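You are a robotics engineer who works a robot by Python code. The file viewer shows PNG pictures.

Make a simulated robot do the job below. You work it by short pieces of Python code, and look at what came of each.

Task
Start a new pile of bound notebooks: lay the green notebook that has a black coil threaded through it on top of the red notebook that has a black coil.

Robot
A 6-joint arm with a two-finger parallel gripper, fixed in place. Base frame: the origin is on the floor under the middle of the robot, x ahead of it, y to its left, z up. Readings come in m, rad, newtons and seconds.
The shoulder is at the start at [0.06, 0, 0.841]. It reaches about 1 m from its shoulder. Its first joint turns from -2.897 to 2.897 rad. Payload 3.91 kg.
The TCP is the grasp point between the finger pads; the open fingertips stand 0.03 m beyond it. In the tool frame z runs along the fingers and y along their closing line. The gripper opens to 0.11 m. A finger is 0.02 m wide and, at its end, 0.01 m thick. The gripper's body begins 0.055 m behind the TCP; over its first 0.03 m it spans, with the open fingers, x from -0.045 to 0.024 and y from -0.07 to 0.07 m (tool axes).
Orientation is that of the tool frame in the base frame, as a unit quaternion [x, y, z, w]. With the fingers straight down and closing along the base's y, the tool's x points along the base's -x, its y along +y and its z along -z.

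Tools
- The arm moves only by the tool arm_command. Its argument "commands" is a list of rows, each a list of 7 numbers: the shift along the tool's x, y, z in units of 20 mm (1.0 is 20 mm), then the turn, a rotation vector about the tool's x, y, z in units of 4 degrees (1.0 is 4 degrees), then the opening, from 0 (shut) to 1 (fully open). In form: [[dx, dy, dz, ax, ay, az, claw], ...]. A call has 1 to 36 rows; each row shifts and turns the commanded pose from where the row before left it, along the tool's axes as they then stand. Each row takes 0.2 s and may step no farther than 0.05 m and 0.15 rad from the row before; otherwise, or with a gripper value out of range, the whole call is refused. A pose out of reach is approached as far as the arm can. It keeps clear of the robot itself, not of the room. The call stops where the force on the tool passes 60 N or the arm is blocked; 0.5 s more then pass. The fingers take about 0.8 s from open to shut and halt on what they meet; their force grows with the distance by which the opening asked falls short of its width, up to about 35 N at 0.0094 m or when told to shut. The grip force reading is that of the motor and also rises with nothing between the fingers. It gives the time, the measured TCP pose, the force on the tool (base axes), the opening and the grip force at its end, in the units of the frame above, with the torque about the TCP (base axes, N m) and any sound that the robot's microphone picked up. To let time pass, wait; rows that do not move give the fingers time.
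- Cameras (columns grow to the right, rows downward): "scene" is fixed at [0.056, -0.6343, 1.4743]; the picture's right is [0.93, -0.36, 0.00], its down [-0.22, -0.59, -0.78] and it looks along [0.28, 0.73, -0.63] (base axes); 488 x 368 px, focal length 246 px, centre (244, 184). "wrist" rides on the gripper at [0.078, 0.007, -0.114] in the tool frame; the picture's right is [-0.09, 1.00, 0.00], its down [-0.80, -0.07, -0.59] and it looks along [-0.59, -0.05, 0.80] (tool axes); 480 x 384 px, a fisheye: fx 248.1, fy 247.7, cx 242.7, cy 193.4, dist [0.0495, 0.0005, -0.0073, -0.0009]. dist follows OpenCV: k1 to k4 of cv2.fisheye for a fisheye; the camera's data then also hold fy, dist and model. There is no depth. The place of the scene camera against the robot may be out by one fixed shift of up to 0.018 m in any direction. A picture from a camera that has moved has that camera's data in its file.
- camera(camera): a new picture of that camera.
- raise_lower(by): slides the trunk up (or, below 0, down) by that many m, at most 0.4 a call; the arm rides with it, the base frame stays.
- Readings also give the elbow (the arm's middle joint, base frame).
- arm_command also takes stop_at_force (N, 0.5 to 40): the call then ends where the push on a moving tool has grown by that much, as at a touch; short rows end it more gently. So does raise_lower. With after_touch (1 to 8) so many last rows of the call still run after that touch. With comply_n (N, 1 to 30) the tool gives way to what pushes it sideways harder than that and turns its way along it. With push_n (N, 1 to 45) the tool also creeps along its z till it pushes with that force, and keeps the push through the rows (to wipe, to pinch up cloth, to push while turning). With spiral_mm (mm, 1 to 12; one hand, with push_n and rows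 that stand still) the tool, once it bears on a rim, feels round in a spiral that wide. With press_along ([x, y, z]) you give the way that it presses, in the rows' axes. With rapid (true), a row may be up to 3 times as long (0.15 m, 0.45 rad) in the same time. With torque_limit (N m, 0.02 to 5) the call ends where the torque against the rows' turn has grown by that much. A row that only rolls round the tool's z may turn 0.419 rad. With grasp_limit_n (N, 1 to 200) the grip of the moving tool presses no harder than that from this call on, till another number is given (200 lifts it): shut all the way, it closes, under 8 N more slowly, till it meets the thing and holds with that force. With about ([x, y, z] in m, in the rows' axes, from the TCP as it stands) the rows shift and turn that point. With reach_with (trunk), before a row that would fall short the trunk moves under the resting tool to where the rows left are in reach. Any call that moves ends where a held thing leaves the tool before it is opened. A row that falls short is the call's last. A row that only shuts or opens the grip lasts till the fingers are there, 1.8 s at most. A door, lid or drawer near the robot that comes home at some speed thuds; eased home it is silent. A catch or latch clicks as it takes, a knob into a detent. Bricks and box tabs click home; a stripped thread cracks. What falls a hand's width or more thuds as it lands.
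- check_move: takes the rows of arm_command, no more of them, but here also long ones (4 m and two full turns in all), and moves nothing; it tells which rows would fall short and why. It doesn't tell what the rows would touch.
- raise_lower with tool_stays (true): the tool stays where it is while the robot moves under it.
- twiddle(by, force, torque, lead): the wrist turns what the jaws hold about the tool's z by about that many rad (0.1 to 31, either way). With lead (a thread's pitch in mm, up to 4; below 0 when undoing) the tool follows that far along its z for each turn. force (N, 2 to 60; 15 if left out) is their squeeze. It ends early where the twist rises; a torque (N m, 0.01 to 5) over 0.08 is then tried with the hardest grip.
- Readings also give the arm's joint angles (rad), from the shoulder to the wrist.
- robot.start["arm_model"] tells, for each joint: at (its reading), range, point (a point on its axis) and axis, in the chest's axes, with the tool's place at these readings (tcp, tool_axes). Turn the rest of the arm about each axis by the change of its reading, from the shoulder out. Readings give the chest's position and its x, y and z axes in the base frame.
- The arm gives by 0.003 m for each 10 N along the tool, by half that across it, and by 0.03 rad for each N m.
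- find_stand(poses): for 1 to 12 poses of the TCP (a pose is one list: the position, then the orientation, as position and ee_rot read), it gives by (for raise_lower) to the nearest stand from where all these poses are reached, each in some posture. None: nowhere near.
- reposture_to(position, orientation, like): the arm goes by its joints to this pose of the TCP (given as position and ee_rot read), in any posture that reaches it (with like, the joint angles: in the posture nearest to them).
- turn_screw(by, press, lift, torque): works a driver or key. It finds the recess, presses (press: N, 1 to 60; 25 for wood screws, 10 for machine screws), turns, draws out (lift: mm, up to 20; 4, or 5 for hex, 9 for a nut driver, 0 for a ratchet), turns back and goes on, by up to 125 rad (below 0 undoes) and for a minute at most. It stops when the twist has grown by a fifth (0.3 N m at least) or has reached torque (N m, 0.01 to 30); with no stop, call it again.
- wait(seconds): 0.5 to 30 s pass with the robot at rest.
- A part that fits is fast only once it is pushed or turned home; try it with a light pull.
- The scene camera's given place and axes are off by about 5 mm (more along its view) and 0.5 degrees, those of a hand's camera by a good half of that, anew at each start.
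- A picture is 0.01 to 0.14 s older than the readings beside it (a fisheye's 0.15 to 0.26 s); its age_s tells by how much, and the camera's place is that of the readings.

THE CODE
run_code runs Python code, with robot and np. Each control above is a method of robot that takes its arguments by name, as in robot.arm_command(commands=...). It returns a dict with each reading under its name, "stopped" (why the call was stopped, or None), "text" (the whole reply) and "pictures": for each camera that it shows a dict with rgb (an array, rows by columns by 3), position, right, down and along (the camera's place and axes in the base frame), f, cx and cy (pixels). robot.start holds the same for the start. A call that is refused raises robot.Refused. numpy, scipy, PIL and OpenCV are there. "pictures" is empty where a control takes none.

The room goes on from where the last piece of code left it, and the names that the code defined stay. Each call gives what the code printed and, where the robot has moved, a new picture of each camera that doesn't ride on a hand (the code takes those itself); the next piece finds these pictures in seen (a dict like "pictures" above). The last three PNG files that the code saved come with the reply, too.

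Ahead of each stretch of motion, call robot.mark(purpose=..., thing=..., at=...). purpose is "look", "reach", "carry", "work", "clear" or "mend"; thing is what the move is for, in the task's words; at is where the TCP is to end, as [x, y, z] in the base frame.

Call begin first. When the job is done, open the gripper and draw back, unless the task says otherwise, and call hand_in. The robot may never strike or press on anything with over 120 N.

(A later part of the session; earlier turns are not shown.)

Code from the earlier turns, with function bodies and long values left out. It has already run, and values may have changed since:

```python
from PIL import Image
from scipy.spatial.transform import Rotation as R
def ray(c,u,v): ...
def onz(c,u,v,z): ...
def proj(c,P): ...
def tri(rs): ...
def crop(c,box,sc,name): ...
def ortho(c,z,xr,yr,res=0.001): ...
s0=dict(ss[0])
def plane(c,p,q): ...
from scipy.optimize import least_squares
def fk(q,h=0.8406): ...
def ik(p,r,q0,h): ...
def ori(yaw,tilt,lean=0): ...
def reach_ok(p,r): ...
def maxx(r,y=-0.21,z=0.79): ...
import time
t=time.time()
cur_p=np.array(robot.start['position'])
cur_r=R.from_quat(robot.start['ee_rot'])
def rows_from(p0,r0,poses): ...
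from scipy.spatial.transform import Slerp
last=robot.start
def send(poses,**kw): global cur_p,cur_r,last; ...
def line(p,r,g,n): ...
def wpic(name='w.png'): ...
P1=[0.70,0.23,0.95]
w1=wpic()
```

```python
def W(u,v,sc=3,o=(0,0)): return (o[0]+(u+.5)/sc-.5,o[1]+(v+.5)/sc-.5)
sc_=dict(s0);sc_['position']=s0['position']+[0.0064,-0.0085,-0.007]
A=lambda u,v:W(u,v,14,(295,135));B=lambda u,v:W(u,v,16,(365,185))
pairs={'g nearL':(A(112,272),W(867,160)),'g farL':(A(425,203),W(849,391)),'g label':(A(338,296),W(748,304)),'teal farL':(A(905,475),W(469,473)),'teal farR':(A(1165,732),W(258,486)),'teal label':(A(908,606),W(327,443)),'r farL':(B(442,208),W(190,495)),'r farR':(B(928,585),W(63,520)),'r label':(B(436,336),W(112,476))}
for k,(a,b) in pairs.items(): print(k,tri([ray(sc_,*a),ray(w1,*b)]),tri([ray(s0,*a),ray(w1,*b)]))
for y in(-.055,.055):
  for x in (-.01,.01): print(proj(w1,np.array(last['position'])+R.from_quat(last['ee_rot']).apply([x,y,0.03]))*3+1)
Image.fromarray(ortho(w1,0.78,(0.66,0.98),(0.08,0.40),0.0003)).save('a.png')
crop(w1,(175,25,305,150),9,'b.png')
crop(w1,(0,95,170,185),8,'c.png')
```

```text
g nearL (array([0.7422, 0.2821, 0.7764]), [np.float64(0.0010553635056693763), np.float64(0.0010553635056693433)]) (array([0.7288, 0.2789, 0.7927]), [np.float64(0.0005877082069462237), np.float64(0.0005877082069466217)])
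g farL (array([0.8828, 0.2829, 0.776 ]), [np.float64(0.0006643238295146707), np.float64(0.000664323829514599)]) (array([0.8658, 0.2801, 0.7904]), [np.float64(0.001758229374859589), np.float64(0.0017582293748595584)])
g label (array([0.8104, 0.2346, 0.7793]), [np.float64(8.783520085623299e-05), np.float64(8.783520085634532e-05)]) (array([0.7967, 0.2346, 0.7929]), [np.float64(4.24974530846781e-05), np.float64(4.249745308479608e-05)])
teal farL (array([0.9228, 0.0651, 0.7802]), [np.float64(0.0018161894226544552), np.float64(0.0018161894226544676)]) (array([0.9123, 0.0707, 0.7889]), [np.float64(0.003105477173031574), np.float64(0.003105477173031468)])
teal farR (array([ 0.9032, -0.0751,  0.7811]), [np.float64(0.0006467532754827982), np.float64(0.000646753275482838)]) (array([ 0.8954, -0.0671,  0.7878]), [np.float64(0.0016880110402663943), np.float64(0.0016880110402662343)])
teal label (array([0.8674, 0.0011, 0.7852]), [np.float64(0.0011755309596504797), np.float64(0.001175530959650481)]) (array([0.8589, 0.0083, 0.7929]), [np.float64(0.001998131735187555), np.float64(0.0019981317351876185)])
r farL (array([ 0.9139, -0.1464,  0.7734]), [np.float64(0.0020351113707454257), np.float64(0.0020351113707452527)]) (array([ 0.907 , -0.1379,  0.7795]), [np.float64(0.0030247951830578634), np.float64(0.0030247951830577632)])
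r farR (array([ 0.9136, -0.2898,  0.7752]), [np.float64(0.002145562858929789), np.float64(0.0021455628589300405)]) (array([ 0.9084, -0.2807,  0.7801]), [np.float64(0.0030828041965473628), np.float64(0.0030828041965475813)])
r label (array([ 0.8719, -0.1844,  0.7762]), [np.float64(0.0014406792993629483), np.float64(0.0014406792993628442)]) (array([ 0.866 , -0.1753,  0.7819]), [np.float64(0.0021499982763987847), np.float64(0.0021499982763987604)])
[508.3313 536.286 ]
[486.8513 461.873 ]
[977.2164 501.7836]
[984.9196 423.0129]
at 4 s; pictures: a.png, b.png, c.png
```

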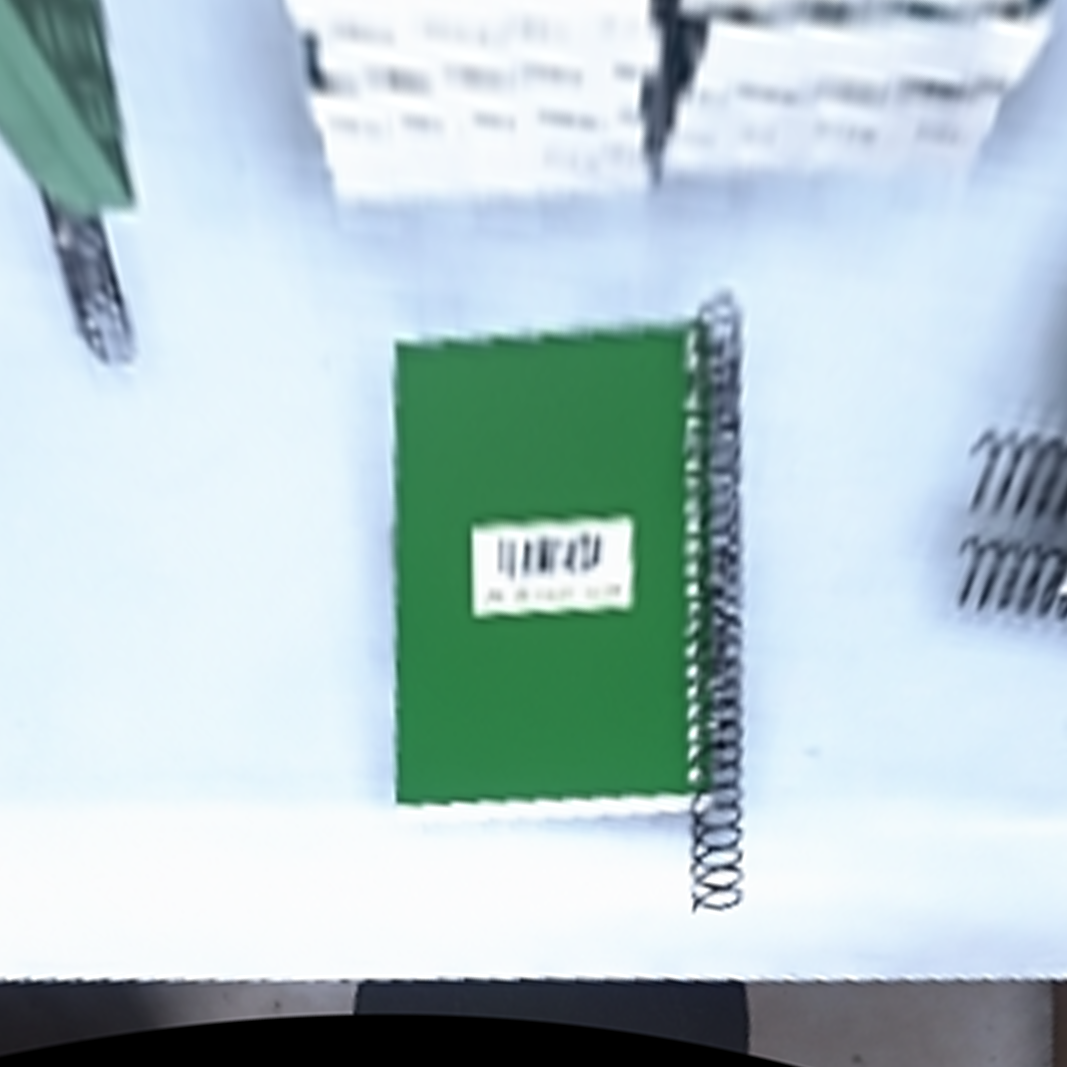

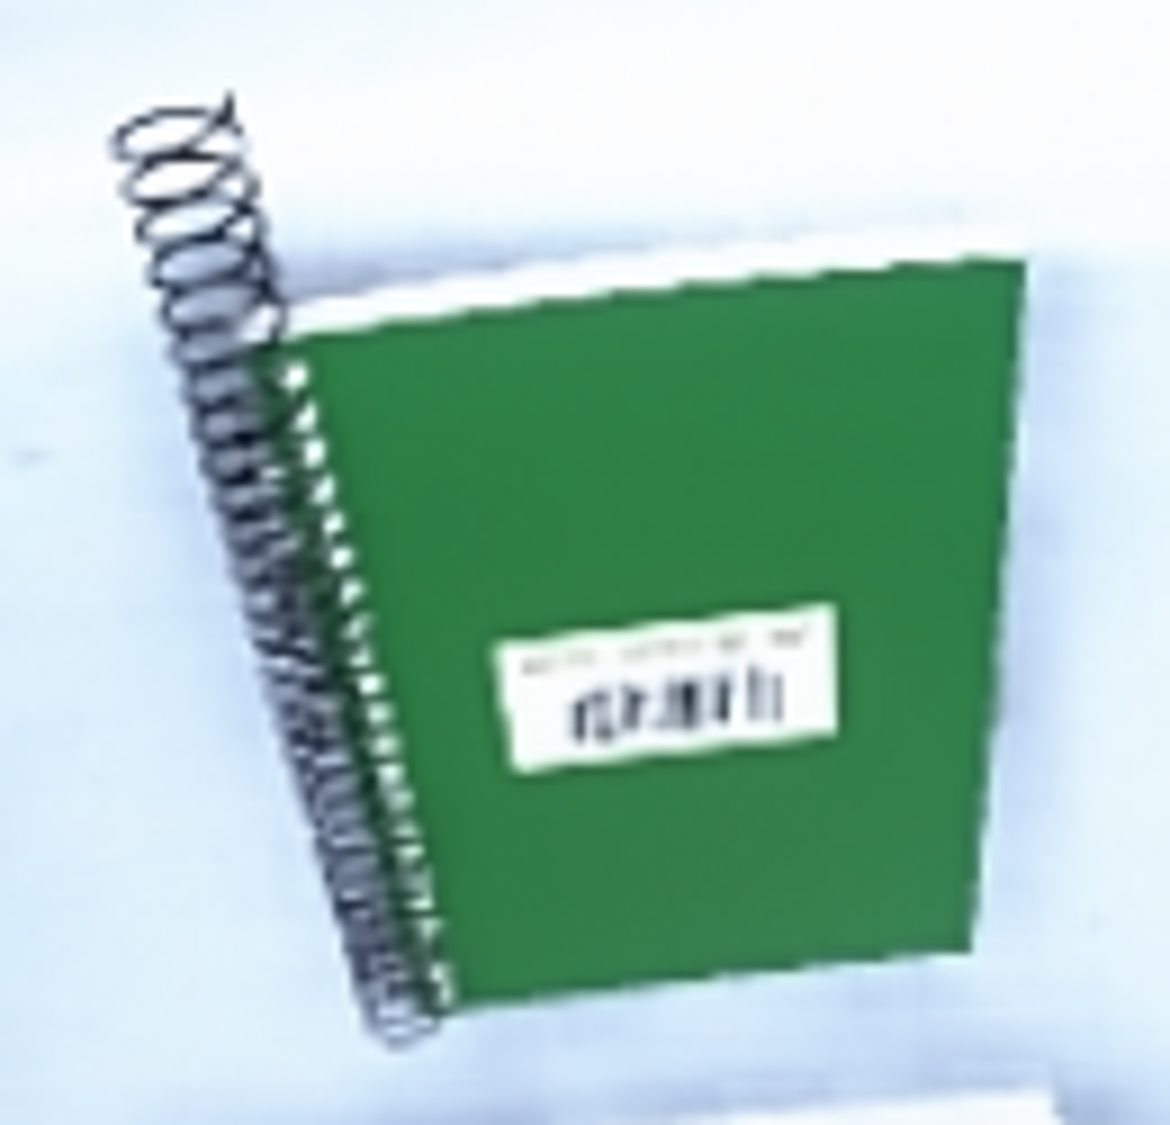

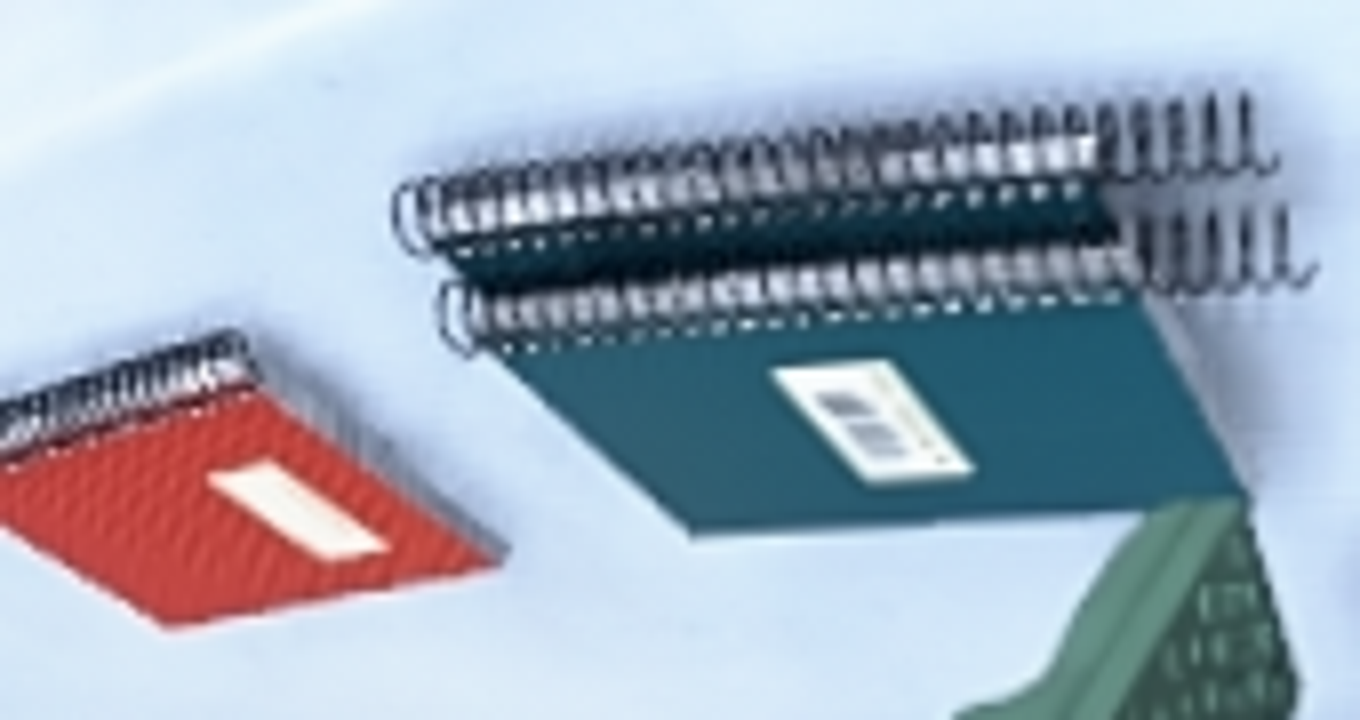

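```python
P2=[0.801,0.2325,0.828]
robot.mark(purpose='reach',thing='green notebook with a black coil',at=[0.802,0.2325,0.80])
send(line(P2,ori(0,30),1,8))
w2=wpic();l2=last
crop(w2,(130,40,360,220),6,'b.png')
```

```text
t: 5.7
position: [0.8033, 0.2314, 0.8289]
ee_rot: [0.0, 0.966, 0.0, 0.258]
wrist_force: [0.3, 0.4, -0.7]
ft_torque: [0.01, -0.01, 0.01]
gripper_width: 0.1098
grasp_force: 0.1
joint angles: [-0.44, 0.99, 0.0, 0.801, -0.278, 0.888, 0.565]
elbow: [0.3617, 0.1403, 1.1157]
joints allow a turn about the tool's z of: [2.443, -3.491]
trunk travel left (down, up): [-0.256, 0.284]
chest position: [0.0009, 0.0015, 0.8408]
chest axes: [[1.0, 0.0, -0.0019], [0.0, 1.0, -0.001], [0.0019, 0.001, 1.0]]
at 6 s; pictures: scene, w.png, b.png
```

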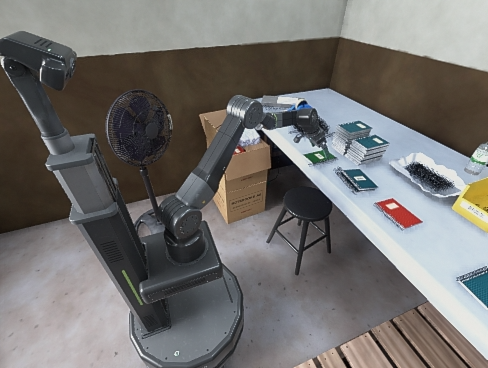

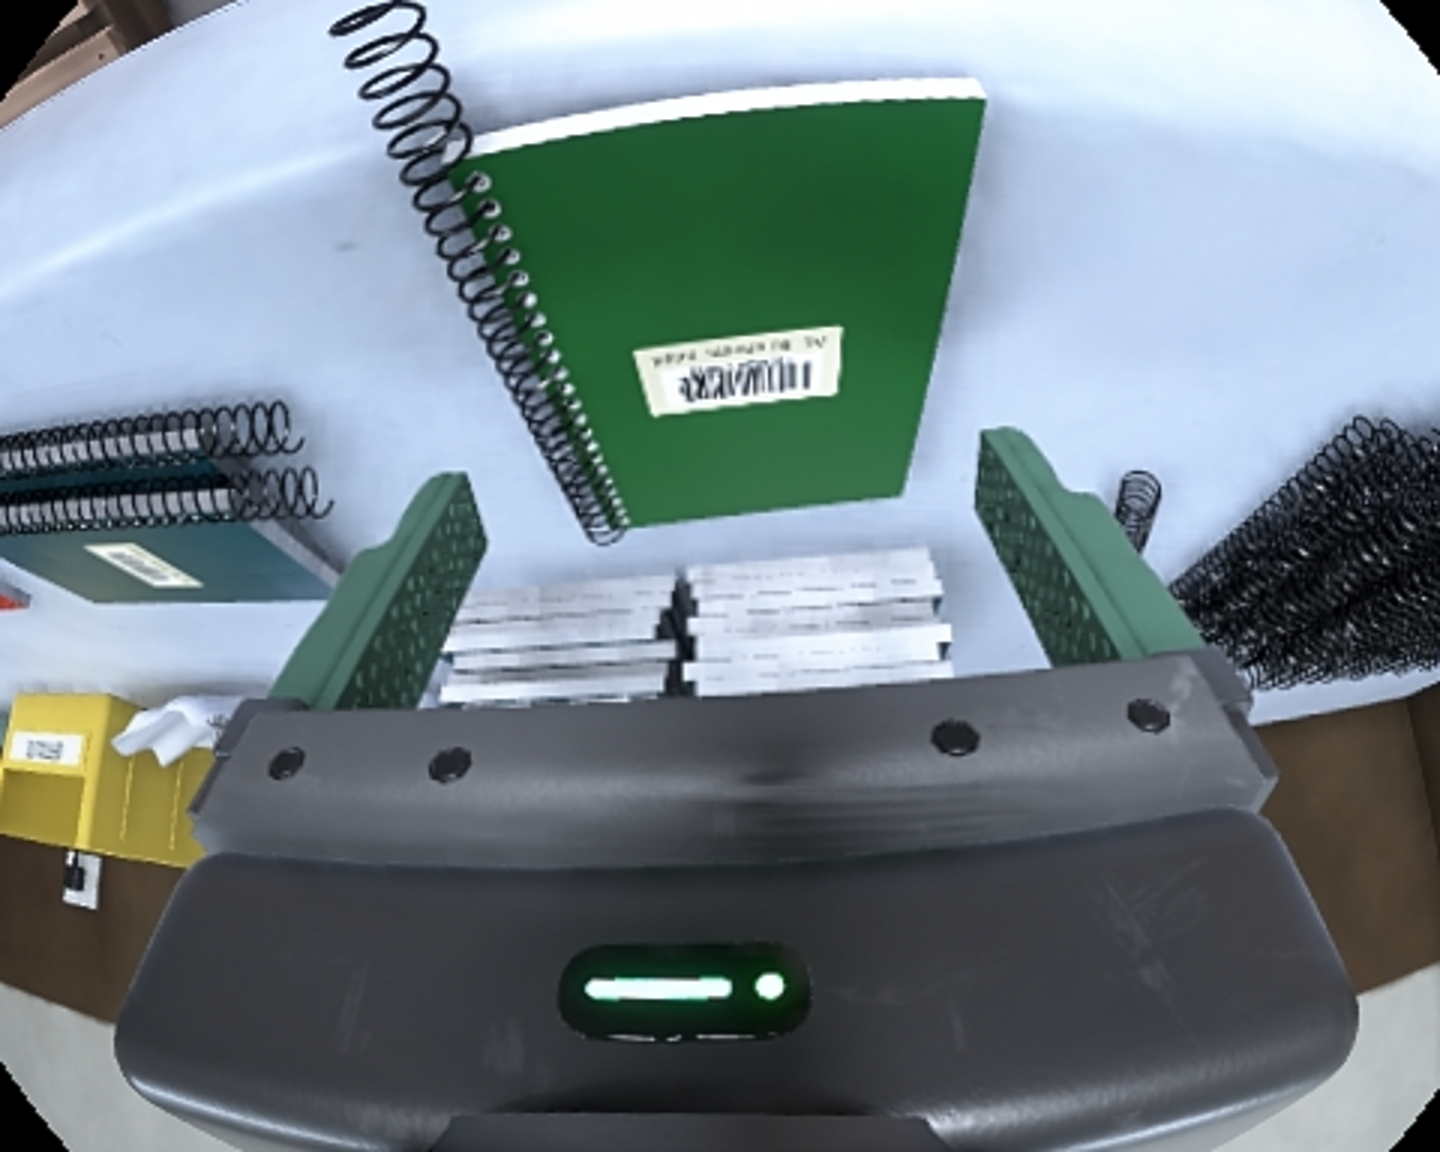

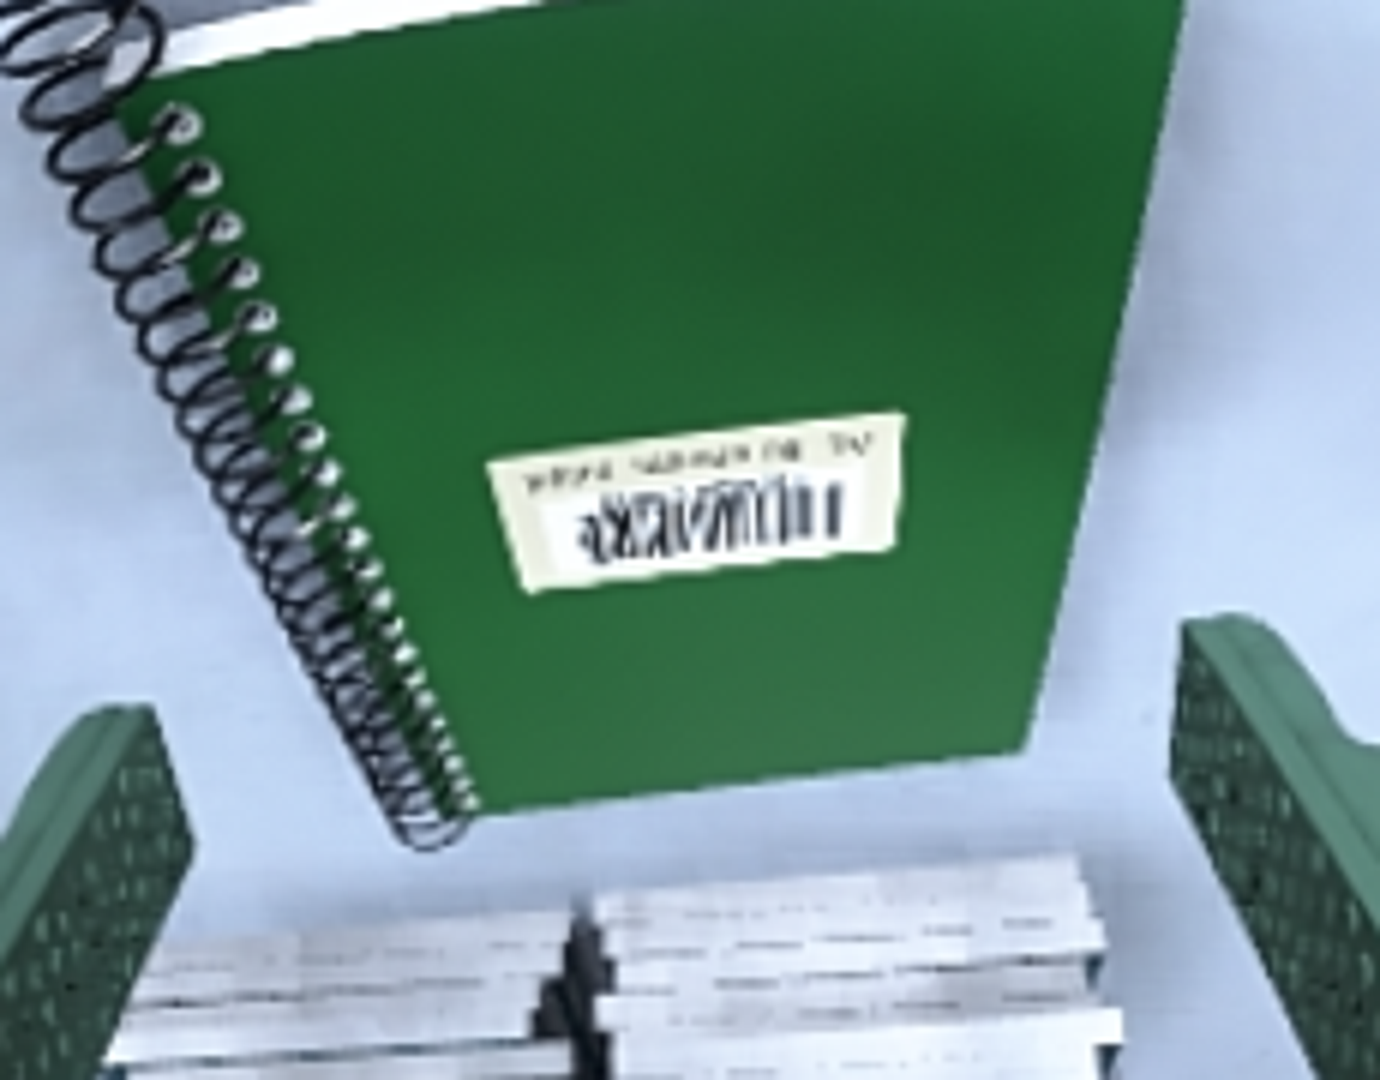

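```python
C1=lambda u,v:W(u,v,9,(175,25));C2=lambda u,v:W(u,v,6,(130,40))
prs={'nearL':(C1(1028,258),W(987,98)),'farL':(C1(972,950),C2(1025,750)),'l1':(C1(493,645),C2(486,463)),'l2':(C1(836,603),C2(907,411)),'l3':(C1(836,733),C2(894,547)),'l4':(C1(516,773),C2(527,594)),'hole1':(C1(294,374),C2(180,124))}
for k,(a,b) in prs.items(): print(k,tri([ray(w1,*a),ray(w2,*b)]))
pn=tri([ray(w1,*prs['nearL'][0]),ray(w2,*prs['nearL'][1])])[0]
for t in (0,.005,.007,.009): print(t,proj(w2,pn-[0,0,t])*3+1)
# finger tip corners in tool frame, on plane z_tool=0.03
rt=R.from_quat(l2['ee_rot']);pt=np.array(l2['position'])
for uv in [(150,706),(195,850),(1184,622),(1170,775)]:
    o,d=ray(w2,*C2(*uv));ol=rt.inv().apply(o-pt);dl=rt.inv().apply(d);q=ol+dl*(0.03-ol[2])/dl[2];print(q,pt+rt.apply(q))
for z in (0.775,0.779):
  print([onz(w2,*C2(*uv),z) for uv in [(46,160),(116,300),(186,435),(270,590),(395,830)]])
Image.fromarray(ortho(w2,0.777,(0.69,0.92),(0.13,0.33),0.0002)).save('a.png')
```

```text
nearL (array([0.7515, 0.2855, 0.7629]), [np.float64(0.0007157707147515141), np.float64(0.0007157707147515145)])
farL (array([0.8922, 0.2843, 0.7681]), [np.float64(6.541714253266102e-05), np.float64(6.541714253275986e-05)])
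l1 (array([0.8076, 0.2103, 0.7712]), [np.float64(0.001037880827255996), np.float64(0.001037880827256004)])
l2 (array([0.7922, 0.2577, 0.7836]), [np.float64(0.0003301134097801764), np.float64(0.0003301134097801688)])
l3 (array([0.8305, 0.2592, 0.7718]), [np.float64(9.999826139314055e-05), np.float64(9.99982613929413e-05)])
l4 (array([0.8373, 0.2103, 0.7691]), [np.float64(0.0007419776765622214), np.float64(0.0007419776765620944)])
hole1 (array([0.7608, 0.1886, 0.7627]), [np.float64(0.0005646511539662826), np.float64(0.0005646511539663614)])
0 [985.1737  94.6536]
0.005 [978.0898  81.6225]
0.007 [975.333   76.6069]
0.009 [972.619   71.6992]
[ 0.008  -0.0595  0.03  ] [0.8113 0.1719 0.7989]
[-0.0117 -0.0594  0.03  ] [0.8284 0.172  0.8087]
[0.008  0.0558 0.03  ] [0.8113 0.2872 0.7989]
[-0.0115  0.0559  0.03  ] [0.8283 0.2873 0.8087]
[array([0.7542, 0.1796, 0.775 ]), array([0.7727, 0.1796, 0.775 ]), array([0.7936, 0.1798, 0.775 ]), array([0.8235, 0.1801, 0.775 ]), array([0.8907, 0.1796, 0.775 ])]
[array([0.7516, 0.1817, 0.779 ]), array([0.7694, 0.1817, 0.779 ]), array([0.7896, 0.1818, 0.779 ]), array([0.8184, 0.1822, 0.779 ]), array([0.8832, 0.1817, 0.779 ])]
at 6 s; pictures: a.png
```

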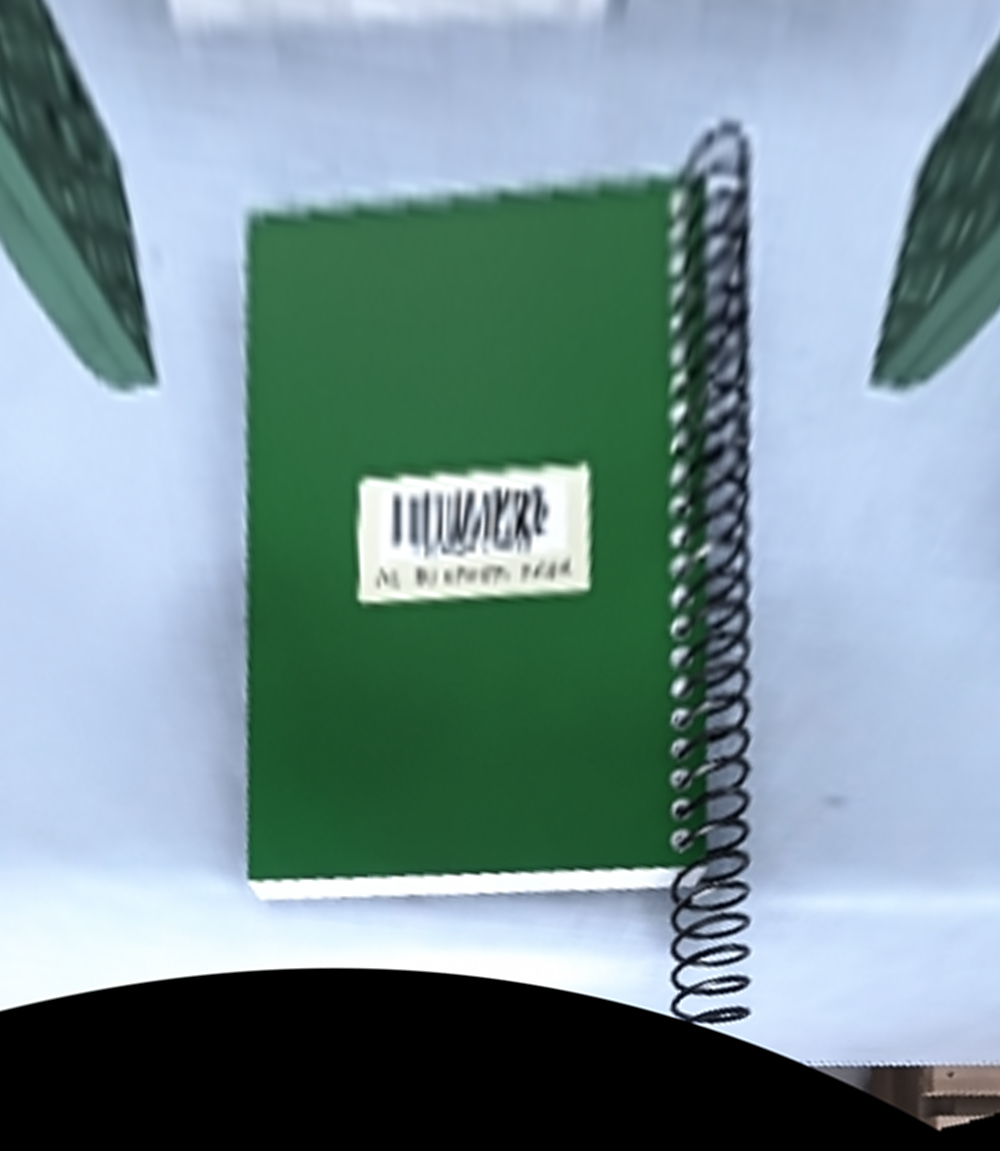

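```python
print({k:v for k,v in w1.items() if k!='rgb'});print({k:v for k,v in w2.items() if k!='rgb'})
o1=ortho(w1,0.768,(0.70,1.0),(-0.05,0.5),0.0004);o2=ortho(w2,0.768,(0.70,1.0),(-0.05,0.5),0.0004)
Image.fromarray(np.vstack([o1,o2])).save('a.png')
# finger edges on planes y=+-0.055 (tool frame)
for y,pts in ((-0.0567,[(466,473),(333,710),(487,545),(417,708)]),(0.0531,[(981,431),(1122,660),(975,507),(1052,667)])):
  for uv in pts:
    o,d=ray(w2,*W(*uv));ol=rt.inv().apply(o-pt);dl=rt.inv().apply(d);print(uv,ol+dl*(y-ol[1])/dl[1])
crop(w2,(60,140,180,290),8,'b.png');crop(w2,(310,130,435,280),8,'c.png')
```

```text
{'position': array([0.5764, 0.2341, 1.0115]), 'right': array([0.0768, 0.996 , 0.0446]), 'down': array([ 0.3976, -0.0716,  0.9148]), 'along': array([ 0.9143, -0.0525, -0.4015]), 'f': 248.1, 'cx': 242.7, 'cy': 193.4, 'fy': 247.7, 'dist': array([ 0.0495,  0.0005, -0.0073, -0.0009]), 'model': 'fisheye', 'age_s': 0.248}
{'position': array([0.6785, 0.2387, 0.8888]), 'right': array([0.0797, 0.9959, 0.0432]), 'down': array([ 0.3982, -0.0715,  0.9145]), 'along': array([ 0.9138, -0.0556, -0.4022]), 'f': 248.1, 'cx': 242.7, 'cy': 193.4, 'fy': 247.7, 'dist': array([ 0.0495,  0.0005, -0.0073, -0.0009]), 'model': 'fisheye', 'age_s': 0.232}
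(466, 473) [ 0.0105 -0.0567  0.0246]
(333, 710) [ 0.0104 -0.0567 -0.0464]
(487, 545) [-0.008  -0.0567  0.0239]
(417, 708) [-0.0087 -0.0567 -0.0272]
(981, 431) [0.0117 0.0531 0.0224]
(1122, 660) [ 0.0121  0.0531 -0.0479]
(975, 507) [-0.0062  0.0531  0.0216]
(1052, 667) [-0.0067  0.0531 -0.029 ]
at 6 s; pictures: a.png, b.png, c.png
```

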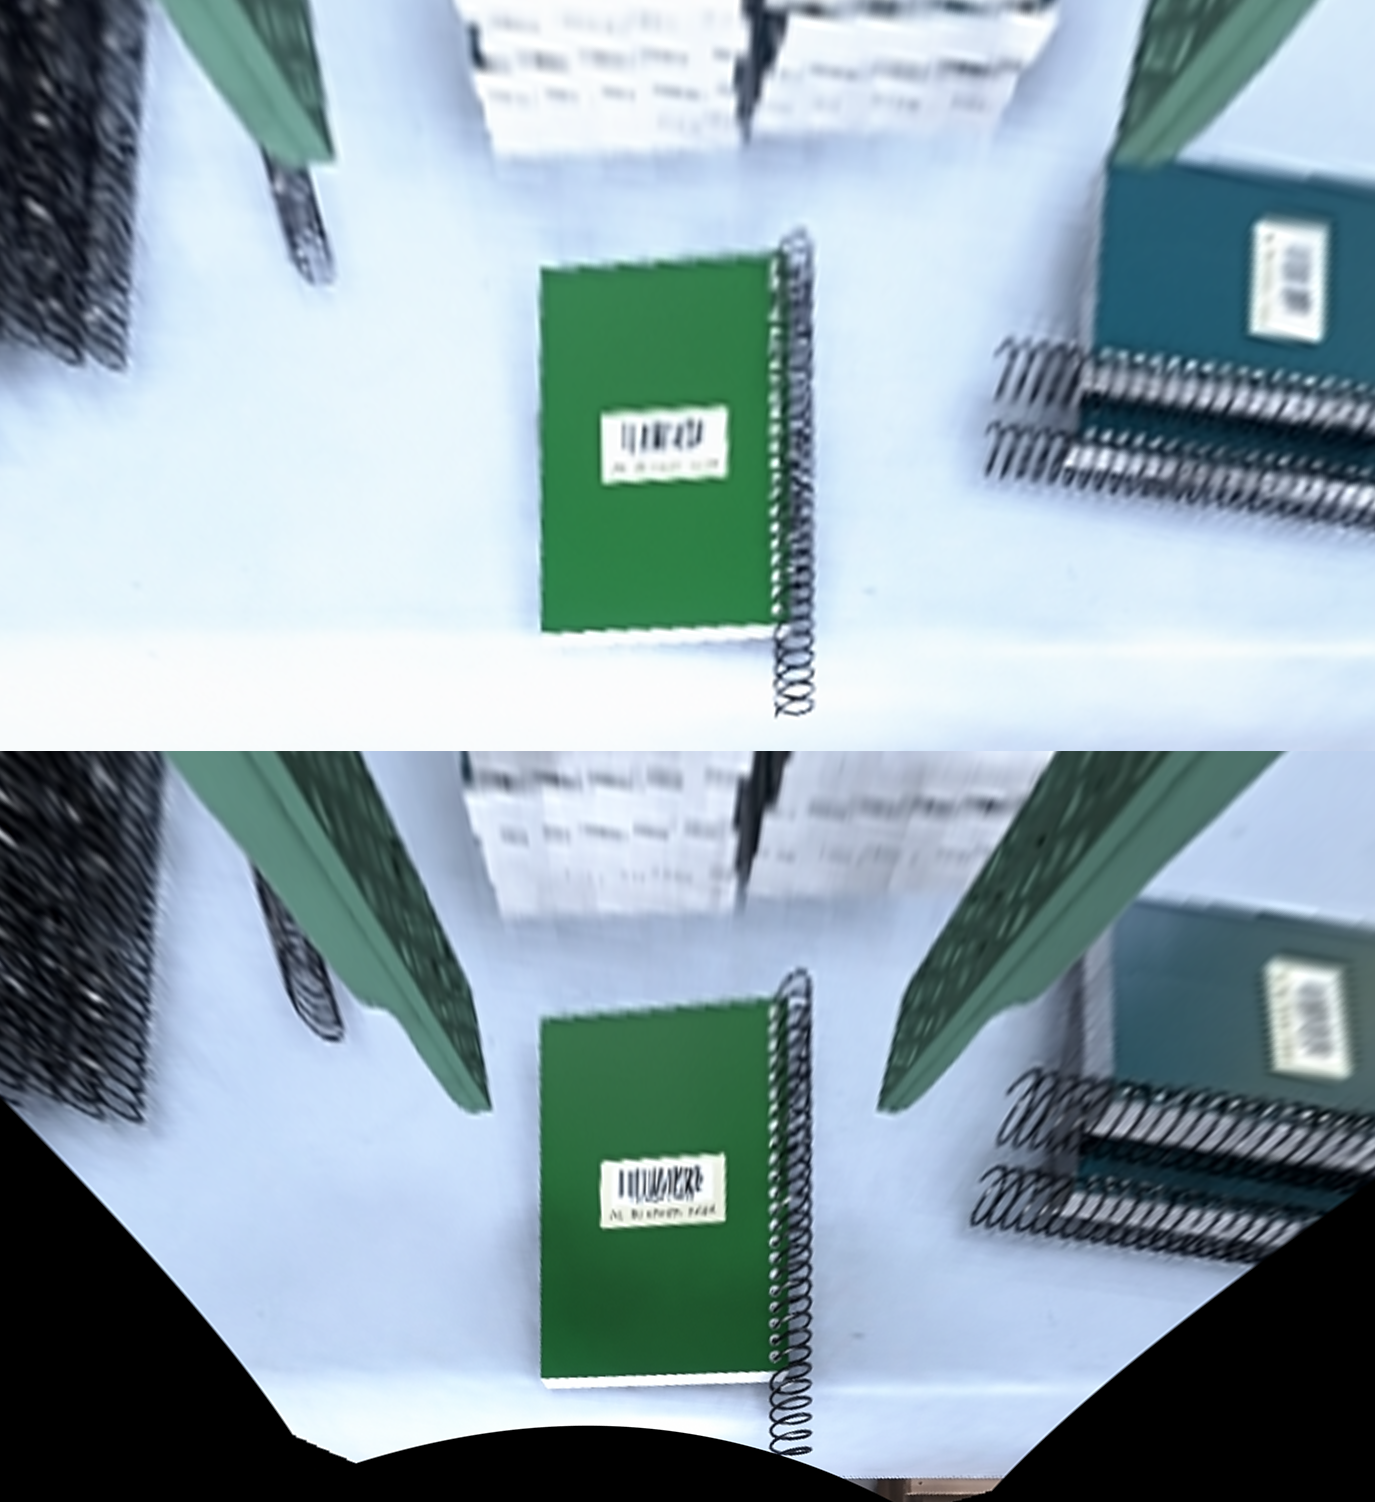

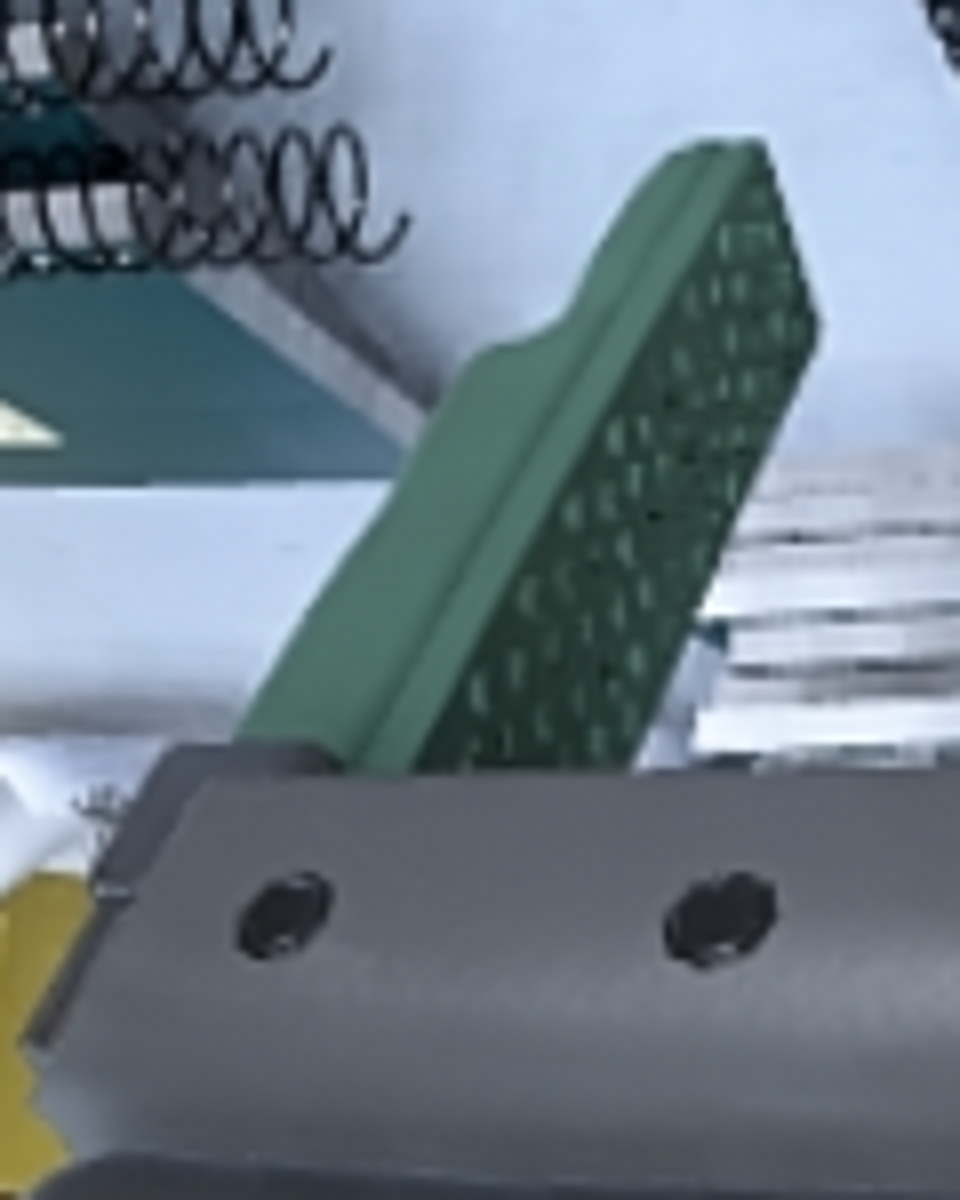

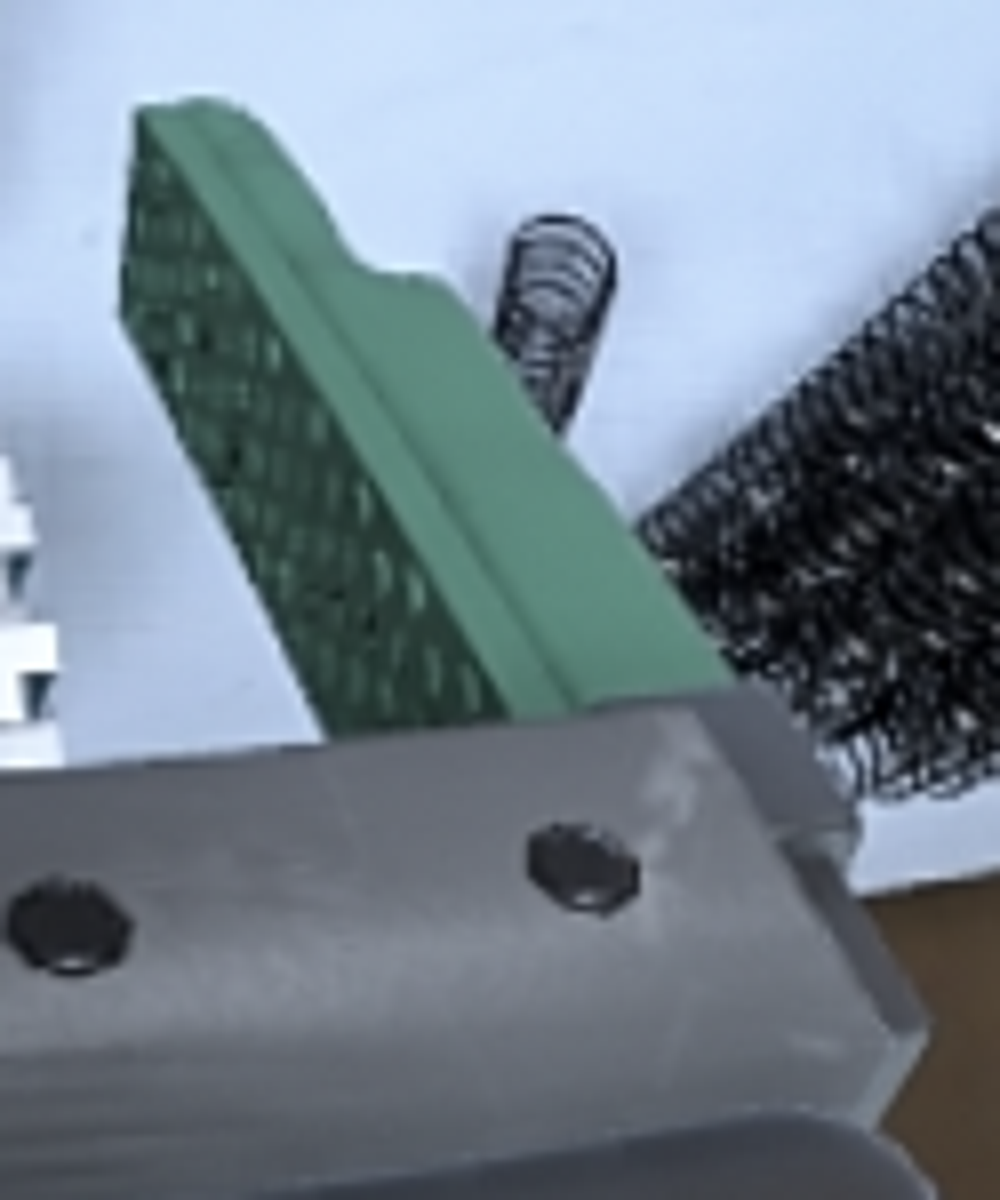

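```python
robot.mark(purpose='reach',thing='green notebook with a black coil',at=[0.811,0.232,0.79])
send(line([0.809,0.2328,0.8075],ori(0,40),1,5),stop_at_force=4)
w3=wpic();l3=last
def fingers(w,l,zt):
    rt=R.from_quat(l['ee_rot']);pt=np.array(l['position']);out=[]
    for uv in [(150,706),(1184,622)]:
        o,d=ray(w,*C2(*uv));ol=rt.inv().apply(o-pt);dl=rt.inv().apply(d);q=ol+dl*(zt-ol[2])/dl[2];out.append(pt+rt.apply(q))
    return out
print(fingers(w3,l3,0.03),fingers(w3,l3,0.0232),w3['position'])
Image.fromarray(np.hstack([ortho(w,0.767,(0.72,0.92),(0.16,0.30),0.00025) for w in (w1,w2,w3)])).save('a.png')
```

```text
t: 7.2
position: [0.8111, 0.2326, 0.8086]
ee_rot: [0.0, 0.94, -0.001, 0.341]
wrist_force: [0.3, 0.9, 0.4]
ft_torque: [0.02, -0.02, 0.0]
gripper_width: 0.1098
grasp_force: 0.0
joint angles: [-0.445, 0.986, 0.0, 0.97, -0.513, 0.602, 0.787]
elbow: [0.36, 0.1432, 1.1216]
joints allow a turn about the tool's z of: [2.094, -3.665]
trunk travel left (down, up): [-0.256, 0.284]
chest position: [0.0008, 0.0015, 0.8408]
chest axes: [[1.0, 0.0, -0.0017], [0.0, 1.0, -0.001], [0.0017, 0.001, 1.0]]
[array([0.8242, 0.173 , 0.7806]), array([0.8242, 0.2878, 0.7803])] [array([0.8173, 0.1761, 0.7837]), array([0.8173, 0.2855, 0.7834])] [0.6784 0.2394 0.8458]
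at 7 s; pictures: scene, w.png, a.png
```

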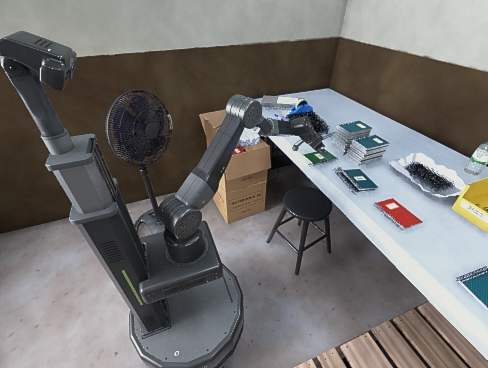

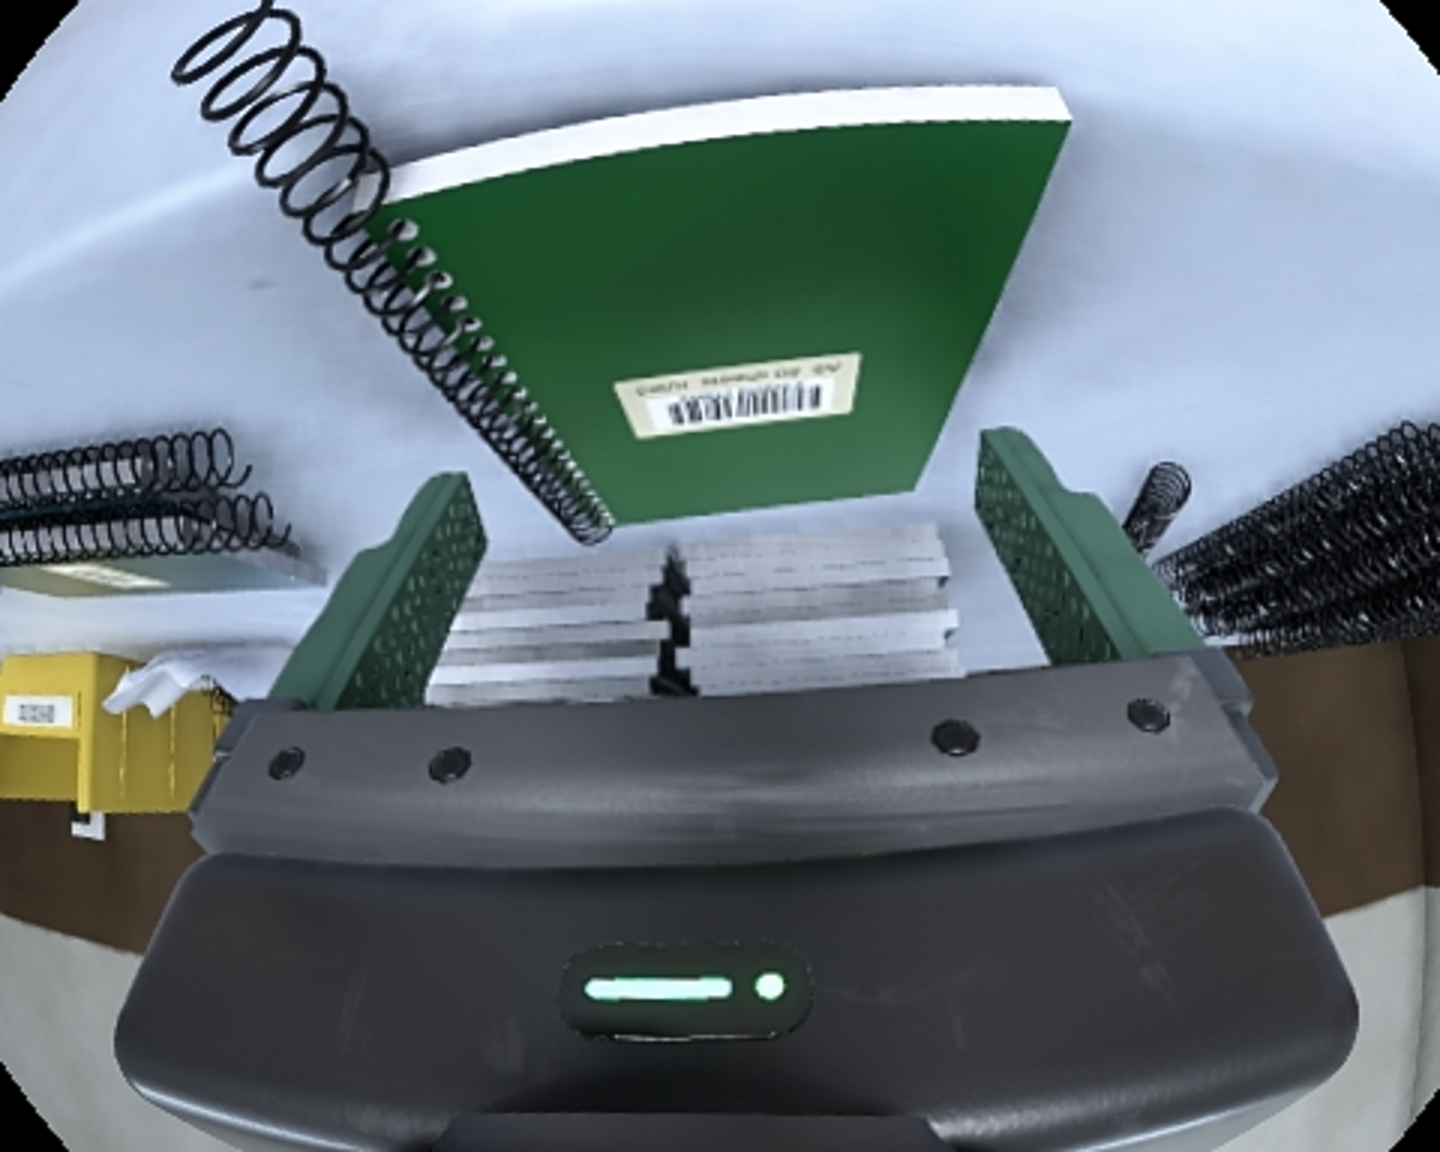

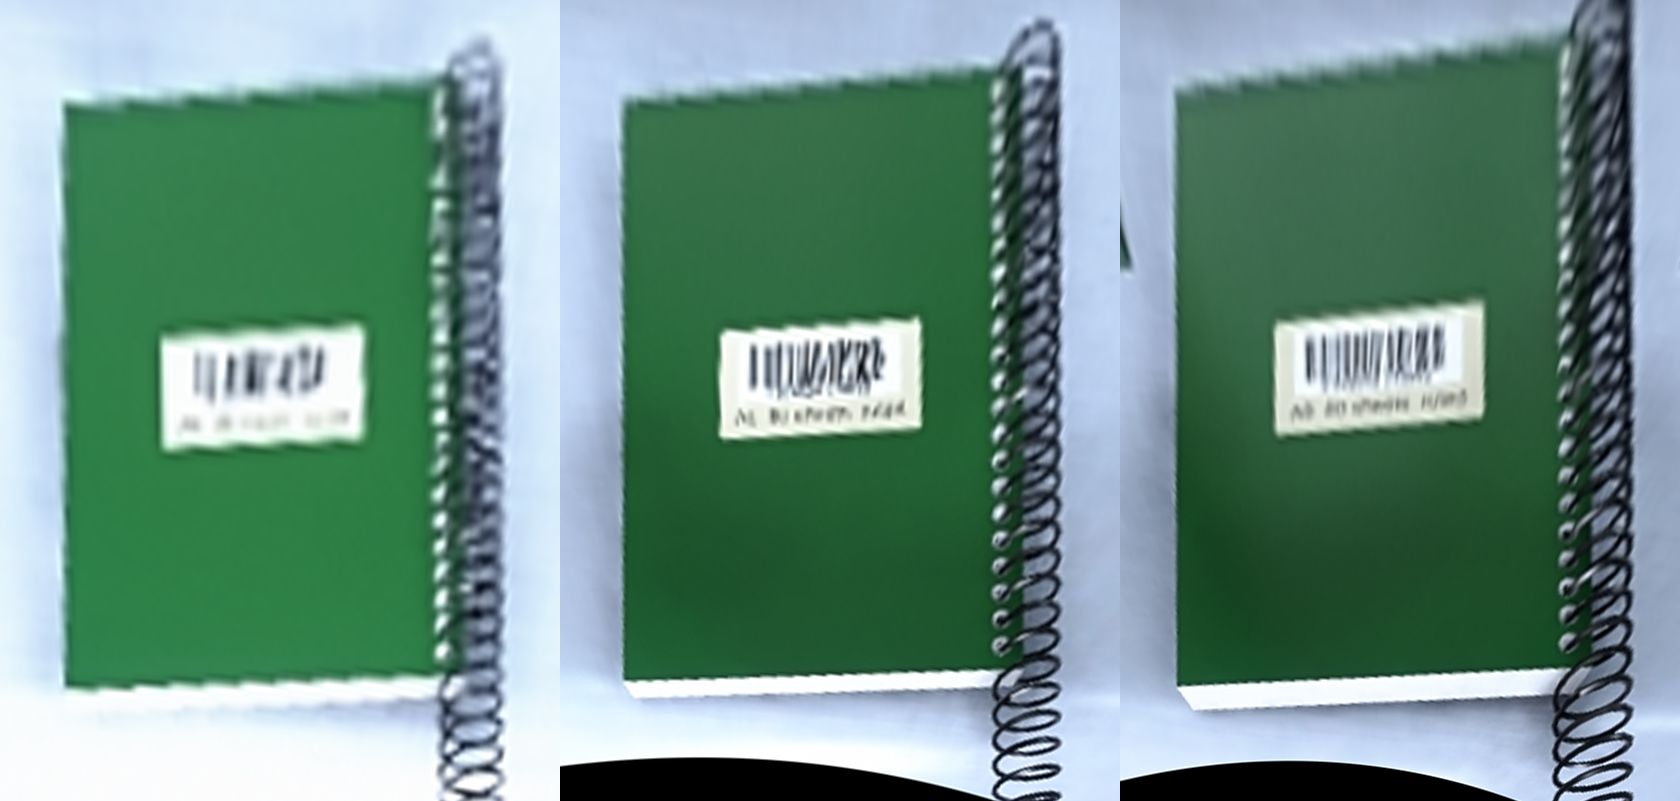

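```python
def fromortho(i,u,v):
    w=(w1,w2,w3)[i];return proj(w,[0.92-v*0.00025,0.30-(u-560*i)*0.00025,0.767])
obs={'nearL':[(65,689),(623,681),(1177,686)],'farL':[(64,103),(623,99),(1175,90)],
'l1':[(162,336),(721,331),(1274,322)],'l2':[(364,324),(919,319),(1483,299)],'l3':[(364,439),(921,427),(1484,418)],'l4':[(164,451),(720,439),(1275,436)],'h1':[(442,660),(1001,646),(1568,644)]}
obs={k:[fromortho(i,*p) for i,p in enumerate(v)] for k,v in obs.items()}
obs['spot']=[C1(30,457),W(346,245),W(258,284)]
obs['tl']=[W(327,443),W(144,566),W(102,576)]
def adj(w,x):
    M=np.array([w['right'],w['down'],w['along']]).T;c=dict(w);c['position']=w['position']+M@x[:3];M2=M@R.from_rotvec(x[3:6]).as_matrix();c['right'],c['down'],c['along']=M2.T;return c
keys=list(obs);Ws=(w1,w2,w3)
P0=np.array([tri([ray(w,*o) for w,o in zip(Ws,obs[k])])[0] for k in keys])
def cams(x): return [adj(adj(w,x[:6]),x[6+6*i:12+6*i]) for i,w in enumerate(Ws)]
def res(x):
    cs=cams(x);P=x[24:].reshape(-1,3);r=[x[:6]/[.002,.002,.004,.005,.005,.005],x[6:24]/np.tile([.0003]*3+[.0015]*3,3)]
    for i,c in enumerate(cs): r.append(((proj(c,P)-np.array([obs[k][i] for k in keys]))/0.35).ravel())
    return np.concatenate(r)
sol=least_squares(res,np.r_[np.zeros(24),P0.ravel()]);x=sol.x;print(sol.cost,x[:6],x[6:24].reshape(3,6))
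for k,p in zip(keys,x[24:].reshape(-1,3)):print(k,p)
cs=cams(x)
# coil tangents at x~0.74 : outer / inner
tang=[(0,502,720,1),(1,1060,720,1),(2,1633,720,1),(0,439,720,-1),(1,993,720,-1),(2,1553,720,-1)]
Am=[];b=[]
for i,u,v,sg in tang:
    o,d=ray(cs[i],*fromortho(i,u,v));n=np.array([-d[2],d[1]]);n/=np.linalg.norm(n)
    Am.append([n[0],n[1],-sg]);b.append(n@o[1:])
c_=np.linalg.lstsq(np.array(Am),np.array(b),rcond=None)[0];print('coil y,z,r',c_,'outer',c_[0]-c_[2])
print(fingers(cs[2],l3,0.03),fingers(cs[2],l3,0.0232))
print([proj(cs[2],x[24:27]-[0,0,t])*3+1 for t in (0,.006,.008)])
```

```text
37.76457760454722 [-0.0006 -0.0066 -0.0063 -0.0014  0.0035  0.005 ] [[ 0.0001  0.0001  0.0002 -0.0011  0.0006  0.0006]
 [ 0.0001 -0.     -0.0011  0.0007 -0.0005 -0.0004]
 [-0.0002 -0.0003  0.0008  0.0003  0.0002  0.0003]]
nearL [0.7418 0.2864 0.7619]
farL [0.8894 0.2866 0.7627]
l1 [0.8286 0.2615 0.7639]
l2 [0.8284 0.2118 0.7664]
l3 [0.8018 0.2113 0.7657]
l4 [0.801  0.2613 0.7639]
h1 [0.7471 0.1919 0.7665]
spot [0.7637 0.1517 0.7553]
tl [ 0.8688 -0.0044  0.7724]
coil y,z,r [0.1846 0.7637 0.0077] outer 0.17688715651371137
[array([0.8176, 0.1736, 0.7751]), array([0.818 , 0.2888, 0.7752])] [array([0.8107, 0.1767, 0.7782]), array([0.8111, 0.2864, 0.7782])]
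[array([1070.1977,  120.6832]), array([1057.8865,   92.7473]), array([1053.8753,   83.8824])]
at 7 s; pictures: none, as the robot has not moved
```

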